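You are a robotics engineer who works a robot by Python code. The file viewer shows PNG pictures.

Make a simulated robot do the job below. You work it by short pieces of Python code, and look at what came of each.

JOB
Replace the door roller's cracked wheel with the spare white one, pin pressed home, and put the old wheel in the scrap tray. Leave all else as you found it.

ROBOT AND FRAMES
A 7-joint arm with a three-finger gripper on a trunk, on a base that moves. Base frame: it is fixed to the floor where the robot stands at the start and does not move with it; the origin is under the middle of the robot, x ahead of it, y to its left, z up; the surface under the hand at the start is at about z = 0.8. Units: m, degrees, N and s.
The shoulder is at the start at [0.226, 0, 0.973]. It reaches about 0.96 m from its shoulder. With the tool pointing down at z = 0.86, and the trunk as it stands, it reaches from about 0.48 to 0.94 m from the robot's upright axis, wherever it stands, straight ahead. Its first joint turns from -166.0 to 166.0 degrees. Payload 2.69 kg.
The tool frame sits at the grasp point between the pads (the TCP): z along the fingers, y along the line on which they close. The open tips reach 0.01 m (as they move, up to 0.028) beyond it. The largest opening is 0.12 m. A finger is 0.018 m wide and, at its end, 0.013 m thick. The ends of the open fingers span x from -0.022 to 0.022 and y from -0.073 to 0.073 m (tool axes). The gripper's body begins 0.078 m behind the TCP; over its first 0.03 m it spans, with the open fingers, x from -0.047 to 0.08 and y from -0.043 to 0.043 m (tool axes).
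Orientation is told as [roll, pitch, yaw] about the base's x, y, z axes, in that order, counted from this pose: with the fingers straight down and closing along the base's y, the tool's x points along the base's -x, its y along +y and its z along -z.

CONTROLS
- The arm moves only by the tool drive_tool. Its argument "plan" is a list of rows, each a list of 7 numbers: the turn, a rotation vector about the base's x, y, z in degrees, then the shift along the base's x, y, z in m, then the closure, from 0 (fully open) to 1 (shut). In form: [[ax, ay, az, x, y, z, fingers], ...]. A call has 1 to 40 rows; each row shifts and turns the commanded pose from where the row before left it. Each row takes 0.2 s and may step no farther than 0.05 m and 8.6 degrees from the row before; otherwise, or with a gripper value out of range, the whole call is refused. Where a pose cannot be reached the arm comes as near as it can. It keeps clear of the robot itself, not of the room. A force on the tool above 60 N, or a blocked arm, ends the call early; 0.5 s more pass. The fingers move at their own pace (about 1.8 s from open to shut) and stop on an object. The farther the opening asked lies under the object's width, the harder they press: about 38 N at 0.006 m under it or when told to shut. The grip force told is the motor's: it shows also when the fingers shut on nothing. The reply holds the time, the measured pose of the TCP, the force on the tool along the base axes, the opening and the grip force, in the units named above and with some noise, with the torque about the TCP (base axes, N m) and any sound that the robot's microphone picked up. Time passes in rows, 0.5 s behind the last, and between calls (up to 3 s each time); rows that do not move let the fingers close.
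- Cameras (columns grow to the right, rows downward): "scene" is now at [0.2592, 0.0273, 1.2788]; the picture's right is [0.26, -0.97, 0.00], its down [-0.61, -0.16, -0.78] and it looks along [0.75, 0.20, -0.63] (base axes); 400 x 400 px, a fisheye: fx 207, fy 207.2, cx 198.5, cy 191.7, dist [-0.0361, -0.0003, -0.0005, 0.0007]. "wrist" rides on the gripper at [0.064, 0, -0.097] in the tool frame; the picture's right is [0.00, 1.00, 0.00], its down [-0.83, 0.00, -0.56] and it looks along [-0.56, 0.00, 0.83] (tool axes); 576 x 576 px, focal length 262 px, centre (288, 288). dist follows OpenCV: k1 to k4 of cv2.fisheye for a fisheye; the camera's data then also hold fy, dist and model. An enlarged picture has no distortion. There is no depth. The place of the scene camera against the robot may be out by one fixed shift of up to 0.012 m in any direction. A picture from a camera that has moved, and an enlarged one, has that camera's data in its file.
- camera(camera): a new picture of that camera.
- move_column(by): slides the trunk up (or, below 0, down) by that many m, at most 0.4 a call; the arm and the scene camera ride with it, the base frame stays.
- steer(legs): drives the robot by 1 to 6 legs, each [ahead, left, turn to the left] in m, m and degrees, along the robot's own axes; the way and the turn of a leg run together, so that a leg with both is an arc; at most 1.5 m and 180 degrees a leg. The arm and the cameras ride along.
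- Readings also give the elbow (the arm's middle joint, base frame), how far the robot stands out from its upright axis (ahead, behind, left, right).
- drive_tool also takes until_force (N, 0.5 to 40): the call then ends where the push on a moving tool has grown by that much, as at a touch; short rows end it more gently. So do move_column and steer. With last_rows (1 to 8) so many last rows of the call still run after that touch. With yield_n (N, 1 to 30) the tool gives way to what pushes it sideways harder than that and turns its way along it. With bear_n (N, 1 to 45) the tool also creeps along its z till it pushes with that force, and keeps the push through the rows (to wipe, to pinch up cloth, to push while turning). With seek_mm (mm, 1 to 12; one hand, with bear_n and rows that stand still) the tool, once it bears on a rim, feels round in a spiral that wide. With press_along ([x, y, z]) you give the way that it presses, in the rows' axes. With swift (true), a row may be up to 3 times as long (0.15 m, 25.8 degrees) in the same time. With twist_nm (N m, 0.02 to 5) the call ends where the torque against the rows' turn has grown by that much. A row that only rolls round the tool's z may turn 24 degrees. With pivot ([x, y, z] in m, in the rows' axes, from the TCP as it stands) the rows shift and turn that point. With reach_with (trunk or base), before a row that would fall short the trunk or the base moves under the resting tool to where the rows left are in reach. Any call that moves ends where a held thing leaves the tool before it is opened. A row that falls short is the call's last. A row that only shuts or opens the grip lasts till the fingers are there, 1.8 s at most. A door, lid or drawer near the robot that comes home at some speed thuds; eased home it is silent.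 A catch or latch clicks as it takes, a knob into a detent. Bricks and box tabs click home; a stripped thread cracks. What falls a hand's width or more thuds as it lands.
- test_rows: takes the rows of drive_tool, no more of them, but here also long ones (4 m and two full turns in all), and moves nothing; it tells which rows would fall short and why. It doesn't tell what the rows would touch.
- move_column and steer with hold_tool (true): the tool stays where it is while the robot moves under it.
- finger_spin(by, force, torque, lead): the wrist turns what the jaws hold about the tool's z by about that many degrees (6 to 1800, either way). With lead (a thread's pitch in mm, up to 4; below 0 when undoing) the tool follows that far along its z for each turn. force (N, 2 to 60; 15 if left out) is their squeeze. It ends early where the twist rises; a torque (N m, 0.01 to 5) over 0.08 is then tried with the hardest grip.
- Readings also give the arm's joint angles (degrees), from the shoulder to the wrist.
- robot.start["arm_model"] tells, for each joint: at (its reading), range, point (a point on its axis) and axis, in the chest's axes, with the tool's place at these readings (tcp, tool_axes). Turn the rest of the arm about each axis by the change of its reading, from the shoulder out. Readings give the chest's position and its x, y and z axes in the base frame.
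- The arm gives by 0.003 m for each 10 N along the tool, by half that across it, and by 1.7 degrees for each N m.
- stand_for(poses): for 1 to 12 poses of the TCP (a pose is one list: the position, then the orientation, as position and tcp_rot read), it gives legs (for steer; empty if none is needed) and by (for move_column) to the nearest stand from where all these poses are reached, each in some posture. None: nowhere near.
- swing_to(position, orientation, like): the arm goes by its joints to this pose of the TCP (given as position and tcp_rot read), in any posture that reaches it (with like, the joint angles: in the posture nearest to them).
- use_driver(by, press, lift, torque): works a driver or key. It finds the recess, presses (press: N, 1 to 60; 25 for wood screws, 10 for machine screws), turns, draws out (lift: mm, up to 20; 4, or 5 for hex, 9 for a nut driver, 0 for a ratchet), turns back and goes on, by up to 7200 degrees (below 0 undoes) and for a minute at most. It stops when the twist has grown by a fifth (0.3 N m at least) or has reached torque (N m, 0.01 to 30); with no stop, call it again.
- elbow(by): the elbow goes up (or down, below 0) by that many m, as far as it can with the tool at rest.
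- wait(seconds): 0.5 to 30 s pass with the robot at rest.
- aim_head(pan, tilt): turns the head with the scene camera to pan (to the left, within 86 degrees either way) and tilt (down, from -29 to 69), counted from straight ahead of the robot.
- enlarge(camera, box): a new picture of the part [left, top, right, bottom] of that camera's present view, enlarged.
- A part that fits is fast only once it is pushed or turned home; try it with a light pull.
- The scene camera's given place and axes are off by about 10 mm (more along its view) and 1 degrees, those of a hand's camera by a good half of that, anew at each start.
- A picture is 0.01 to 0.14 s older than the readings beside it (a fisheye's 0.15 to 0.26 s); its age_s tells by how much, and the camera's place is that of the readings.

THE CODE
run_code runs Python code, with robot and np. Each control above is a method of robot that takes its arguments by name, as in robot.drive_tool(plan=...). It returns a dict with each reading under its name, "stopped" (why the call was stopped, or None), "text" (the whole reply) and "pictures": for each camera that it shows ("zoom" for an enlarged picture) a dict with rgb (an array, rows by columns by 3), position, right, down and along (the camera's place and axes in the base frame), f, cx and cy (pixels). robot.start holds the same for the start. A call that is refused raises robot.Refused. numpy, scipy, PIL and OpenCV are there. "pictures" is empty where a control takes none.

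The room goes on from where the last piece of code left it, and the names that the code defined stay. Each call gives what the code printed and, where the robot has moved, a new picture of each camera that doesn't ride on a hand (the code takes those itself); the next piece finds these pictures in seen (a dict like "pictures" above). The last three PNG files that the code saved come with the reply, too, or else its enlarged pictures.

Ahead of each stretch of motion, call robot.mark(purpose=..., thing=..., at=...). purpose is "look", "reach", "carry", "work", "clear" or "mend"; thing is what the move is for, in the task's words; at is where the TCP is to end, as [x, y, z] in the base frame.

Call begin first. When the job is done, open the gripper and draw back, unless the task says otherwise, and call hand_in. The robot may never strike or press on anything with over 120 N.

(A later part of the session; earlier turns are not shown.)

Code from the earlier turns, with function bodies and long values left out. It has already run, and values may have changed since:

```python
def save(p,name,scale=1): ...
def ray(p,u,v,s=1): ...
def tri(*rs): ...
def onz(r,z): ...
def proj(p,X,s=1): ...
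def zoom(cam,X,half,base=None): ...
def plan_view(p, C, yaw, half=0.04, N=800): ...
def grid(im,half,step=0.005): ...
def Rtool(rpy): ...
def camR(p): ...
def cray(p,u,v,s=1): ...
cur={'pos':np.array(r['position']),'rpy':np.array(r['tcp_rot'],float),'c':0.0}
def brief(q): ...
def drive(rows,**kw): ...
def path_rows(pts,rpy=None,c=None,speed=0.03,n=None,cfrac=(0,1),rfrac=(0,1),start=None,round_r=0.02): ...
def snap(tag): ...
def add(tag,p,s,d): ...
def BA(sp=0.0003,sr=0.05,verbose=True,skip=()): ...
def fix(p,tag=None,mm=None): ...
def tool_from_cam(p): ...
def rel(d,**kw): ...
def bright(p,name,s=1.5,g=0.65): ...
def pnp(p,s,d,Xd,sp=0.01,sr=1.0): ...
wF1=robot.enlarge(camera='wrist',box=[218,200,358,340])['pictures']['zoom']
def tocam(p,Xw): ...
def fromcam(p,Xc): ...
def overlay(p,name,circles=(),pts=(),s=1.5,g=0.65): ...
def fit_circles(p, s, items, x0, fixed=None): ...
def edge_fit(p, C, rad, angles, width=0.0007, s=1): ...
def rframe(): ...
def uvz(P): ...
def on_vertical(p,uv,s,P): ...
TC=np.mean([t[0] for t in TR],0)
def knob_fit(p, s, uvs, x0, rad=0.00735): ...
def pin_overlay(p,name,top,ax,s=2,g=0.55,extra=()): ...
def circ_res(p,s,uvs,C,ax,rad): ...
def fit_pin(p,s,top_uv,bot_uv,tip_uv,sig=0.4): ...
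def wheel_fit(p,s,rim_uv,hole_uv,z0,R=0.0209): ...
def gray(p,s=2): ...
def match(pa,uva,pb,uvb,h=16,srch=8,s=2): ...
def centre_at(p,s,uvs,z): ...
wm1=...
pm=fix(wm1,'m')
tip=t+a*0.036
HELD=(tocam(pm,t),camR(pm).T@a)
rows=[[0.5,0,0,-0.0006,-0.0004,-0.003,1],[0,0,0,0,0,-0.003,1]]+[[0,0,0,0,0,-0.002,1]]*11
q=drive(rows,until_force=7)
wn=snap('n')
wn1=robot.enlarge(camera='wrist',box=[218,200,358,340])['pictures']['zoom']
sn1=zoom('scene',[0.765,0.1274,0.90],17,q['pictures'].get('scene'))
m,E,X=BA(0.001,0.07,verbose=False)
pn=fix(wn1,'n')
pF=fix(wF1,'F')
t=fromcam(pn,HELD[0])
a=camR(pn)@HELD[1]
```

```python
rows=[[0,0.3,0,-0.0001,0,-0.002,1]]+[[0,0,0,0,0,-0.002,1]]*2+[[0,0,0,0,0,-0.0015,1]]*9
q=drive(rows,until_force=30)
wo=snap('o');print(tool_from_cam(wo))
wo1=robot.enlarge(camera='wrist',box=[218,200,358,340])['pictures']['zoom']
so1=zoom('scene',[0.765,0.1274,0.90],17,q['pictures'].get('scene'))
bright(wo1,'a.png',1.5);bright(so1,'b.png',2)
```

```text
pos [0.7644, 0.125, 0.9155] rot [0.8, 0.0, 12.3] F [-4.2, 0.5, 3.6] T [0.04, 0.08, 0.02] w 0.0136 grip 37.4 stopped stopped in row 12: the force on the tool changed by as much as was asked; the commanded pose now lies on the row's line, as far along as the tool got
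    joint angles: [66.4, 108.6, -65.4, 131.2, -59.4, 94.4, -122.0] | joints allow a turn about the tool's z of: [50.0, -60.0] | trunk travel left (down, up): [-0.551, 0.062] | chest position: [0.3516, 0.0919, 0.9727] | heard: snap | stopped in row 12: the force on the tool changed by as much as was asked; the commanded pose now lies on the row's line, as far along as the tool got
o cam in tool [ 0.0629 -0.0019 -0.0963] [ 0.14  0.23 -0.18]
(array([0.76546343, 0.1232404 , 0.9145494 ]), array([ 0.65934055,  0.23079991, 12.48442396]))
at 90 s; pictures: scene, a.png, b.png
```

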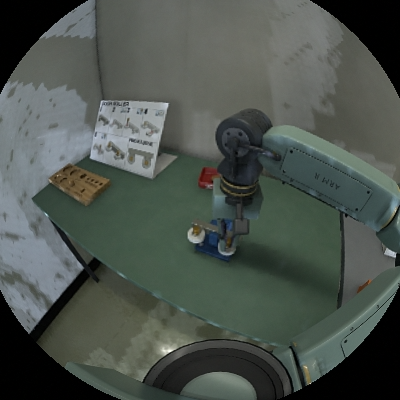

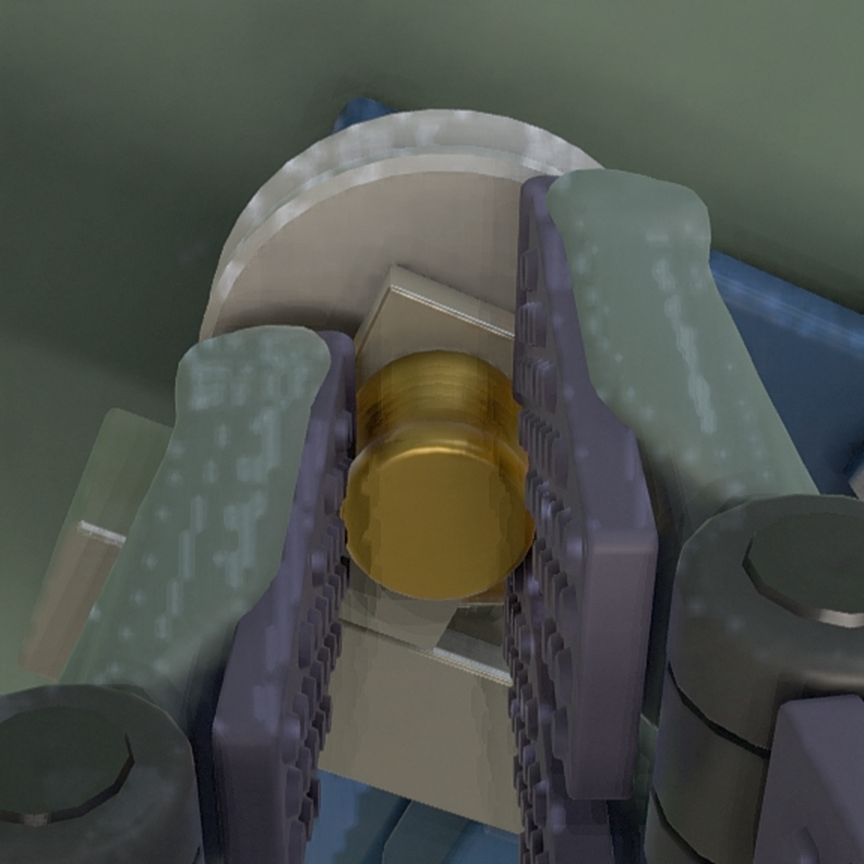

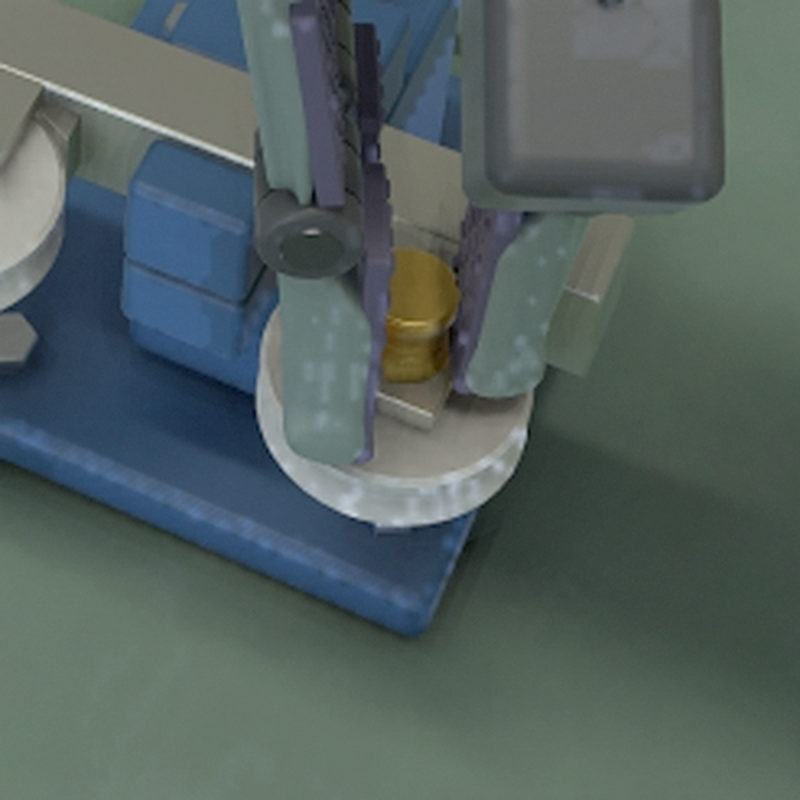

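```python
robot.mark(purpose='work',thing="pin: check with a light pull",at=[0.7642,0.125,0.9165])
rows=[[0,0,0,-0.0004,0,0.0012,1],[0,0,0,0,0,0.0011,1],[0,0,0,0,0,0,1],[0,0,0,0,0,0,1],[0,0,0,0,0,0,1]]
q=drive(rows)
wp=snap('p')
wp1=robot.enlarge(camera='wrist',box=[218,200,358,340])['pictures']['zoom']
bright(wp1,'a.png',1.5)
```

```text
pos [0.7645, 0.1251, 0.9158] rot [0.5, 0.0, 12.4] F [-1.2, 3.1, -2.6] T [0.11, 0.02, 0.07] w 0.0136 grip 38.0 stopped None
    mean force: [-1.4, 2.99, -2.66] | joint angles: [66.3, 108.7, -65.4, 131.2, -59.5, 94.5, -122.0] | joints allow a turn about the tool's z of: [50.0, -60.0] | trunk travel left (down, up): [-0.551, 0.062] | chest position: [0.3519, 0.092, 0.9729]
p cam in tool [ 0.0636 -0.0015 -0.0952] [-0.11  0.29 -0.36]
at 91 s; pictures: scene, a.png
```

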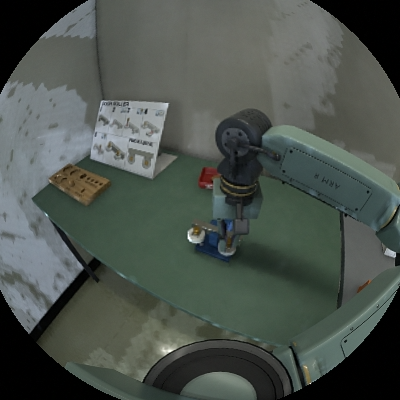

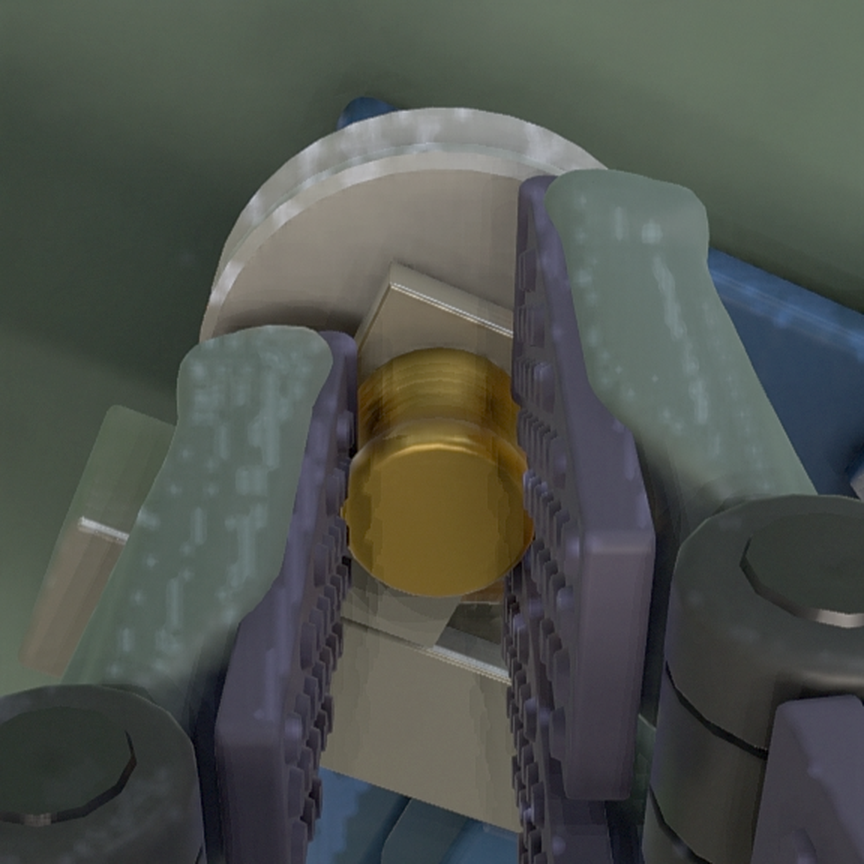

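```python
robot.mark(purpose='clear',thing="door roller",at=[0.72,0.13,1.06])
rows=[[0,0,0,0,0,0,0.76]]
cur['c']=0.76
rows+=path_rows([[0.7645,0.1251,0.97],[0.72,0.13,1.06]],rpy=[0,0,6],c=0.0,n=9,cfrac=(0.22,1),rfrac=(0.3,1),round_r=0.025)
q=drive(rows)
wq=snap('q')
wq1=zoom('wrist',[0.785,0.16,0.895],66,wq)
sq1=zoom('scene',[0.78,0.162,0.895],30,q['pictures'].get('scene'))
sq2=zoom('scene',[TC[0],TC[1],0.83],24,q['pictures'].get('scene'))
bright(wq1,'a.png',2);bright(sq1,'b.png',2);bright(sq2,'c.png',1.5)
```

```text
pos [0.7199, 0.1287, 1.0602] rot [0.0, 0.0, 5.8] F [0.4, 0.4, -0.3] T [0.0, -0.03, 0.01] w 0.1195 grip 0.0 stopped None
    joint angles: [69.1, 119.4, -46.2, 119.9, -40.9, 106.2, -115.5] | joints allow a turn about the tool's z of: [0.0, -60.0] | trunk travel left (down, up): [-0.551, 0.063] | chest position: [0.3519, 0.0918, 0.9726]
q cam in tool [ 0.0639 -0.0006 -0.0982] [ 0.04  0.3  -0.25]
at 95 s; pictures: scene, a.png, b.png, c.png
```

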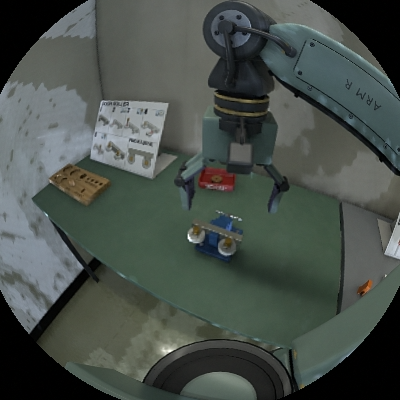

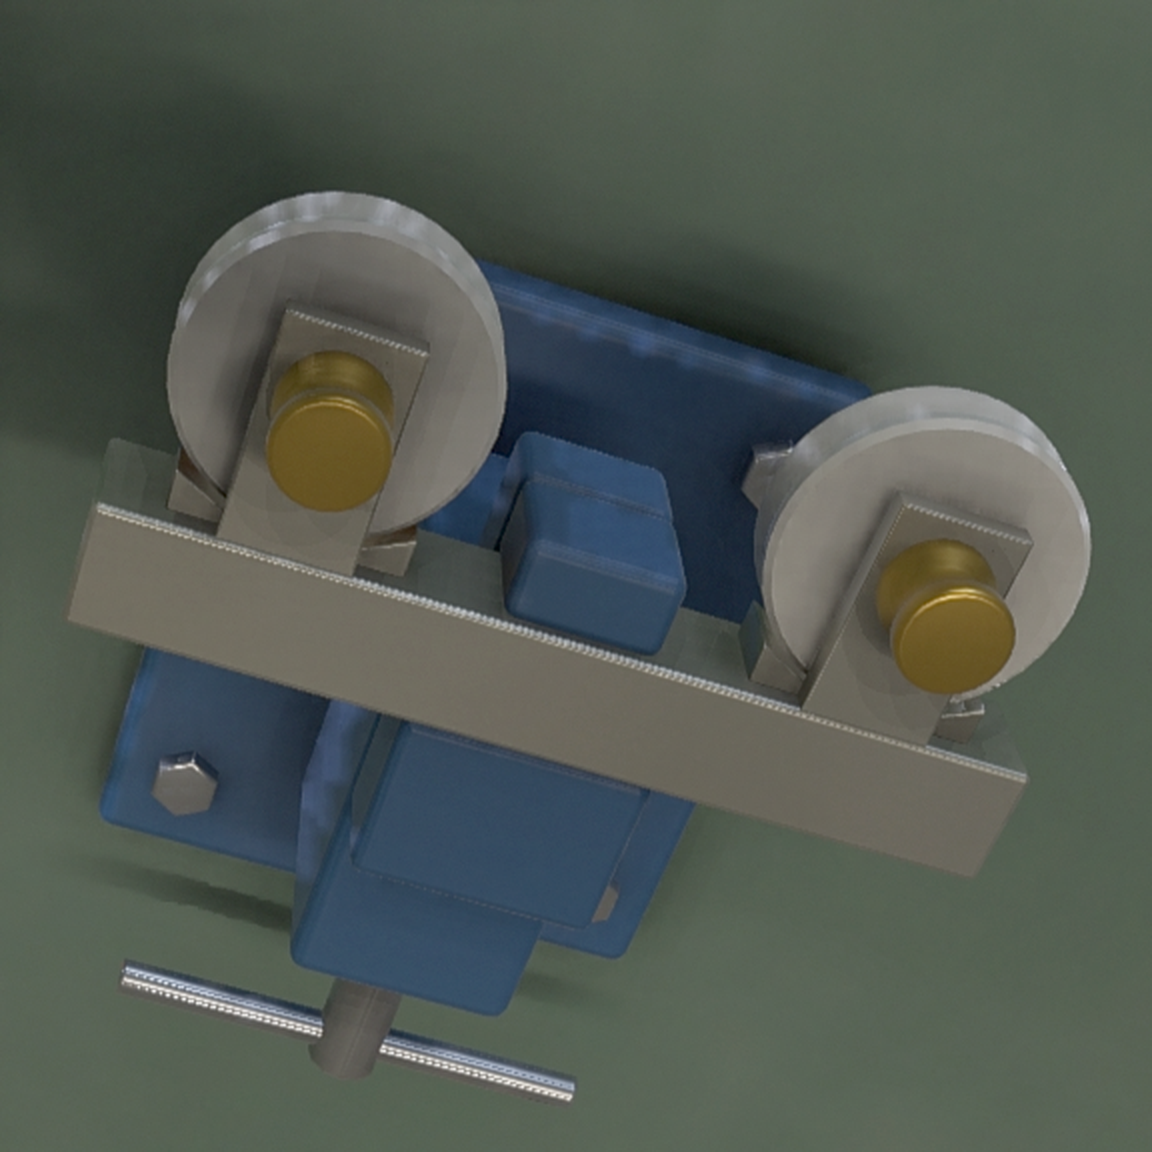

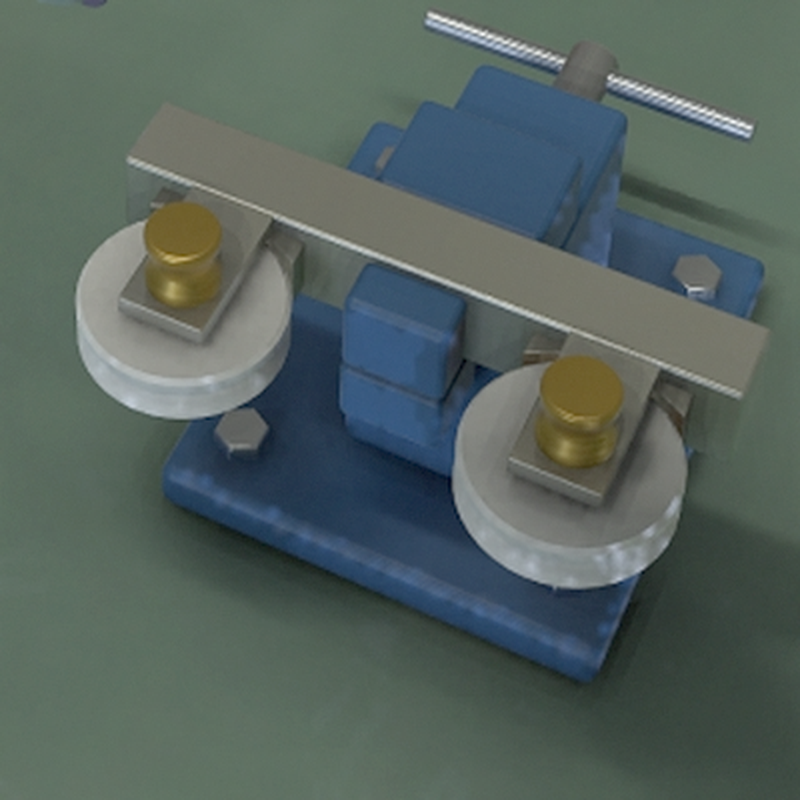

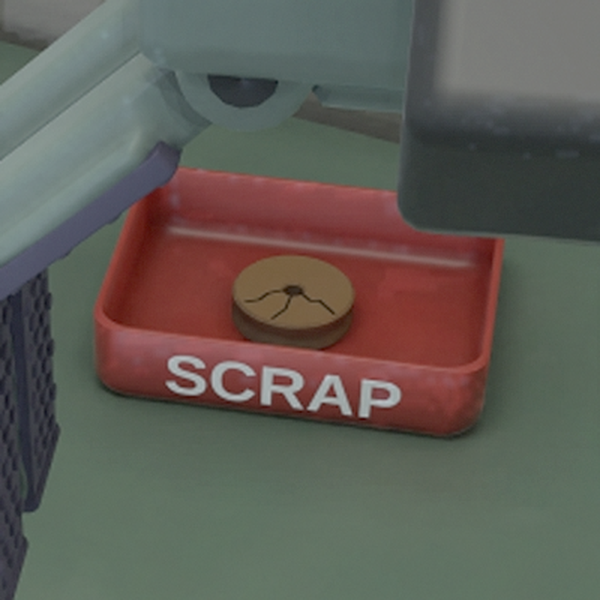

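```python
add('q',wq1,2,{'fork_c1':(285,310),'fork_c2':(430,355),'fork_root1':(215,540),'root2':(354,577),'bar_FR':(95,506),'bar_BR':(67,620),'bar_FL':(1027,778),'bar_BL':(975,876),'fork2_c1':(901,505),'fork2_c2':(1032,544),'handle_end':(124,977),'handle_end2':(573,1091)})
m,E,X=BA(0.001,0.07,verbose=False);U,V=rframe()
pq=fix(wq1,'q')
print('original pin top',uvz(X['pin_top']),'expected px',proj(pq,X['pin_top'],2).round(0))
print('pin top now',uvz(on_vertical(pq,(329,457),2,X['pin_top'])))
P2=X['pin_top']+(X['fork2_c1']+X['fork2_c2']-X['fork_c1']-X['fork_c2'])/2*np.array([1,1,0])
print('other pin top',uvz(on_vertical(pq,(953,644),2,P2)))
pin_overlay(pq,'a.png',X['pin_top'],[0,0,-1])
```

```text
original pin top [ 0.2  0.5 12.9] expected px [331. 454.]
pin top now [ 0.1  0.6 13.7]
other pin top [80.1  0.6 13.7]
at 95 s; pictures: a.png
```

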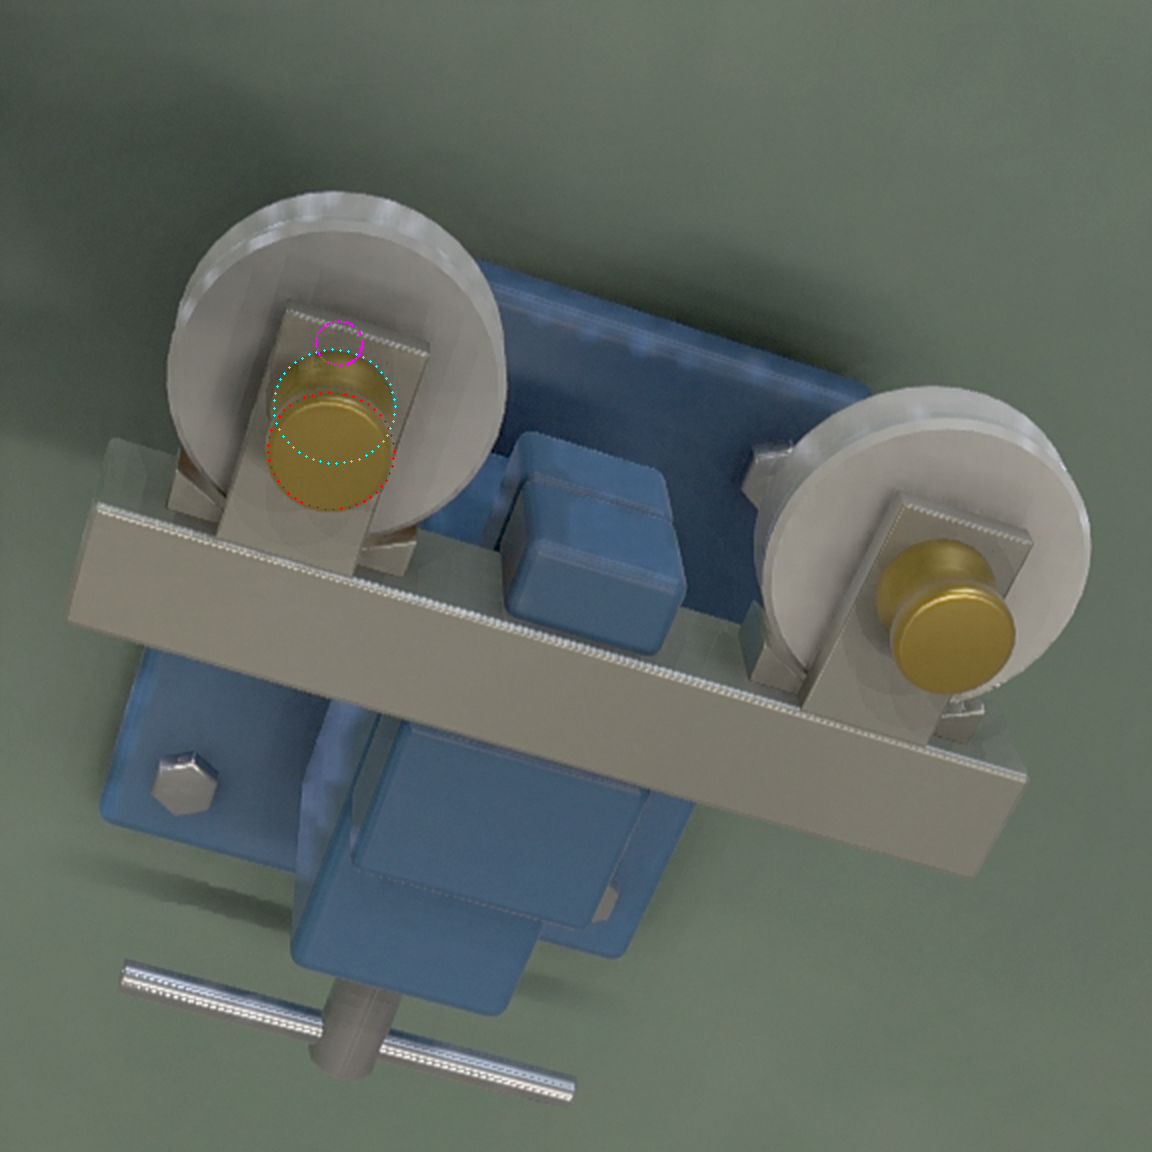

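Request:
hand_in()

```text
Handed in.
```

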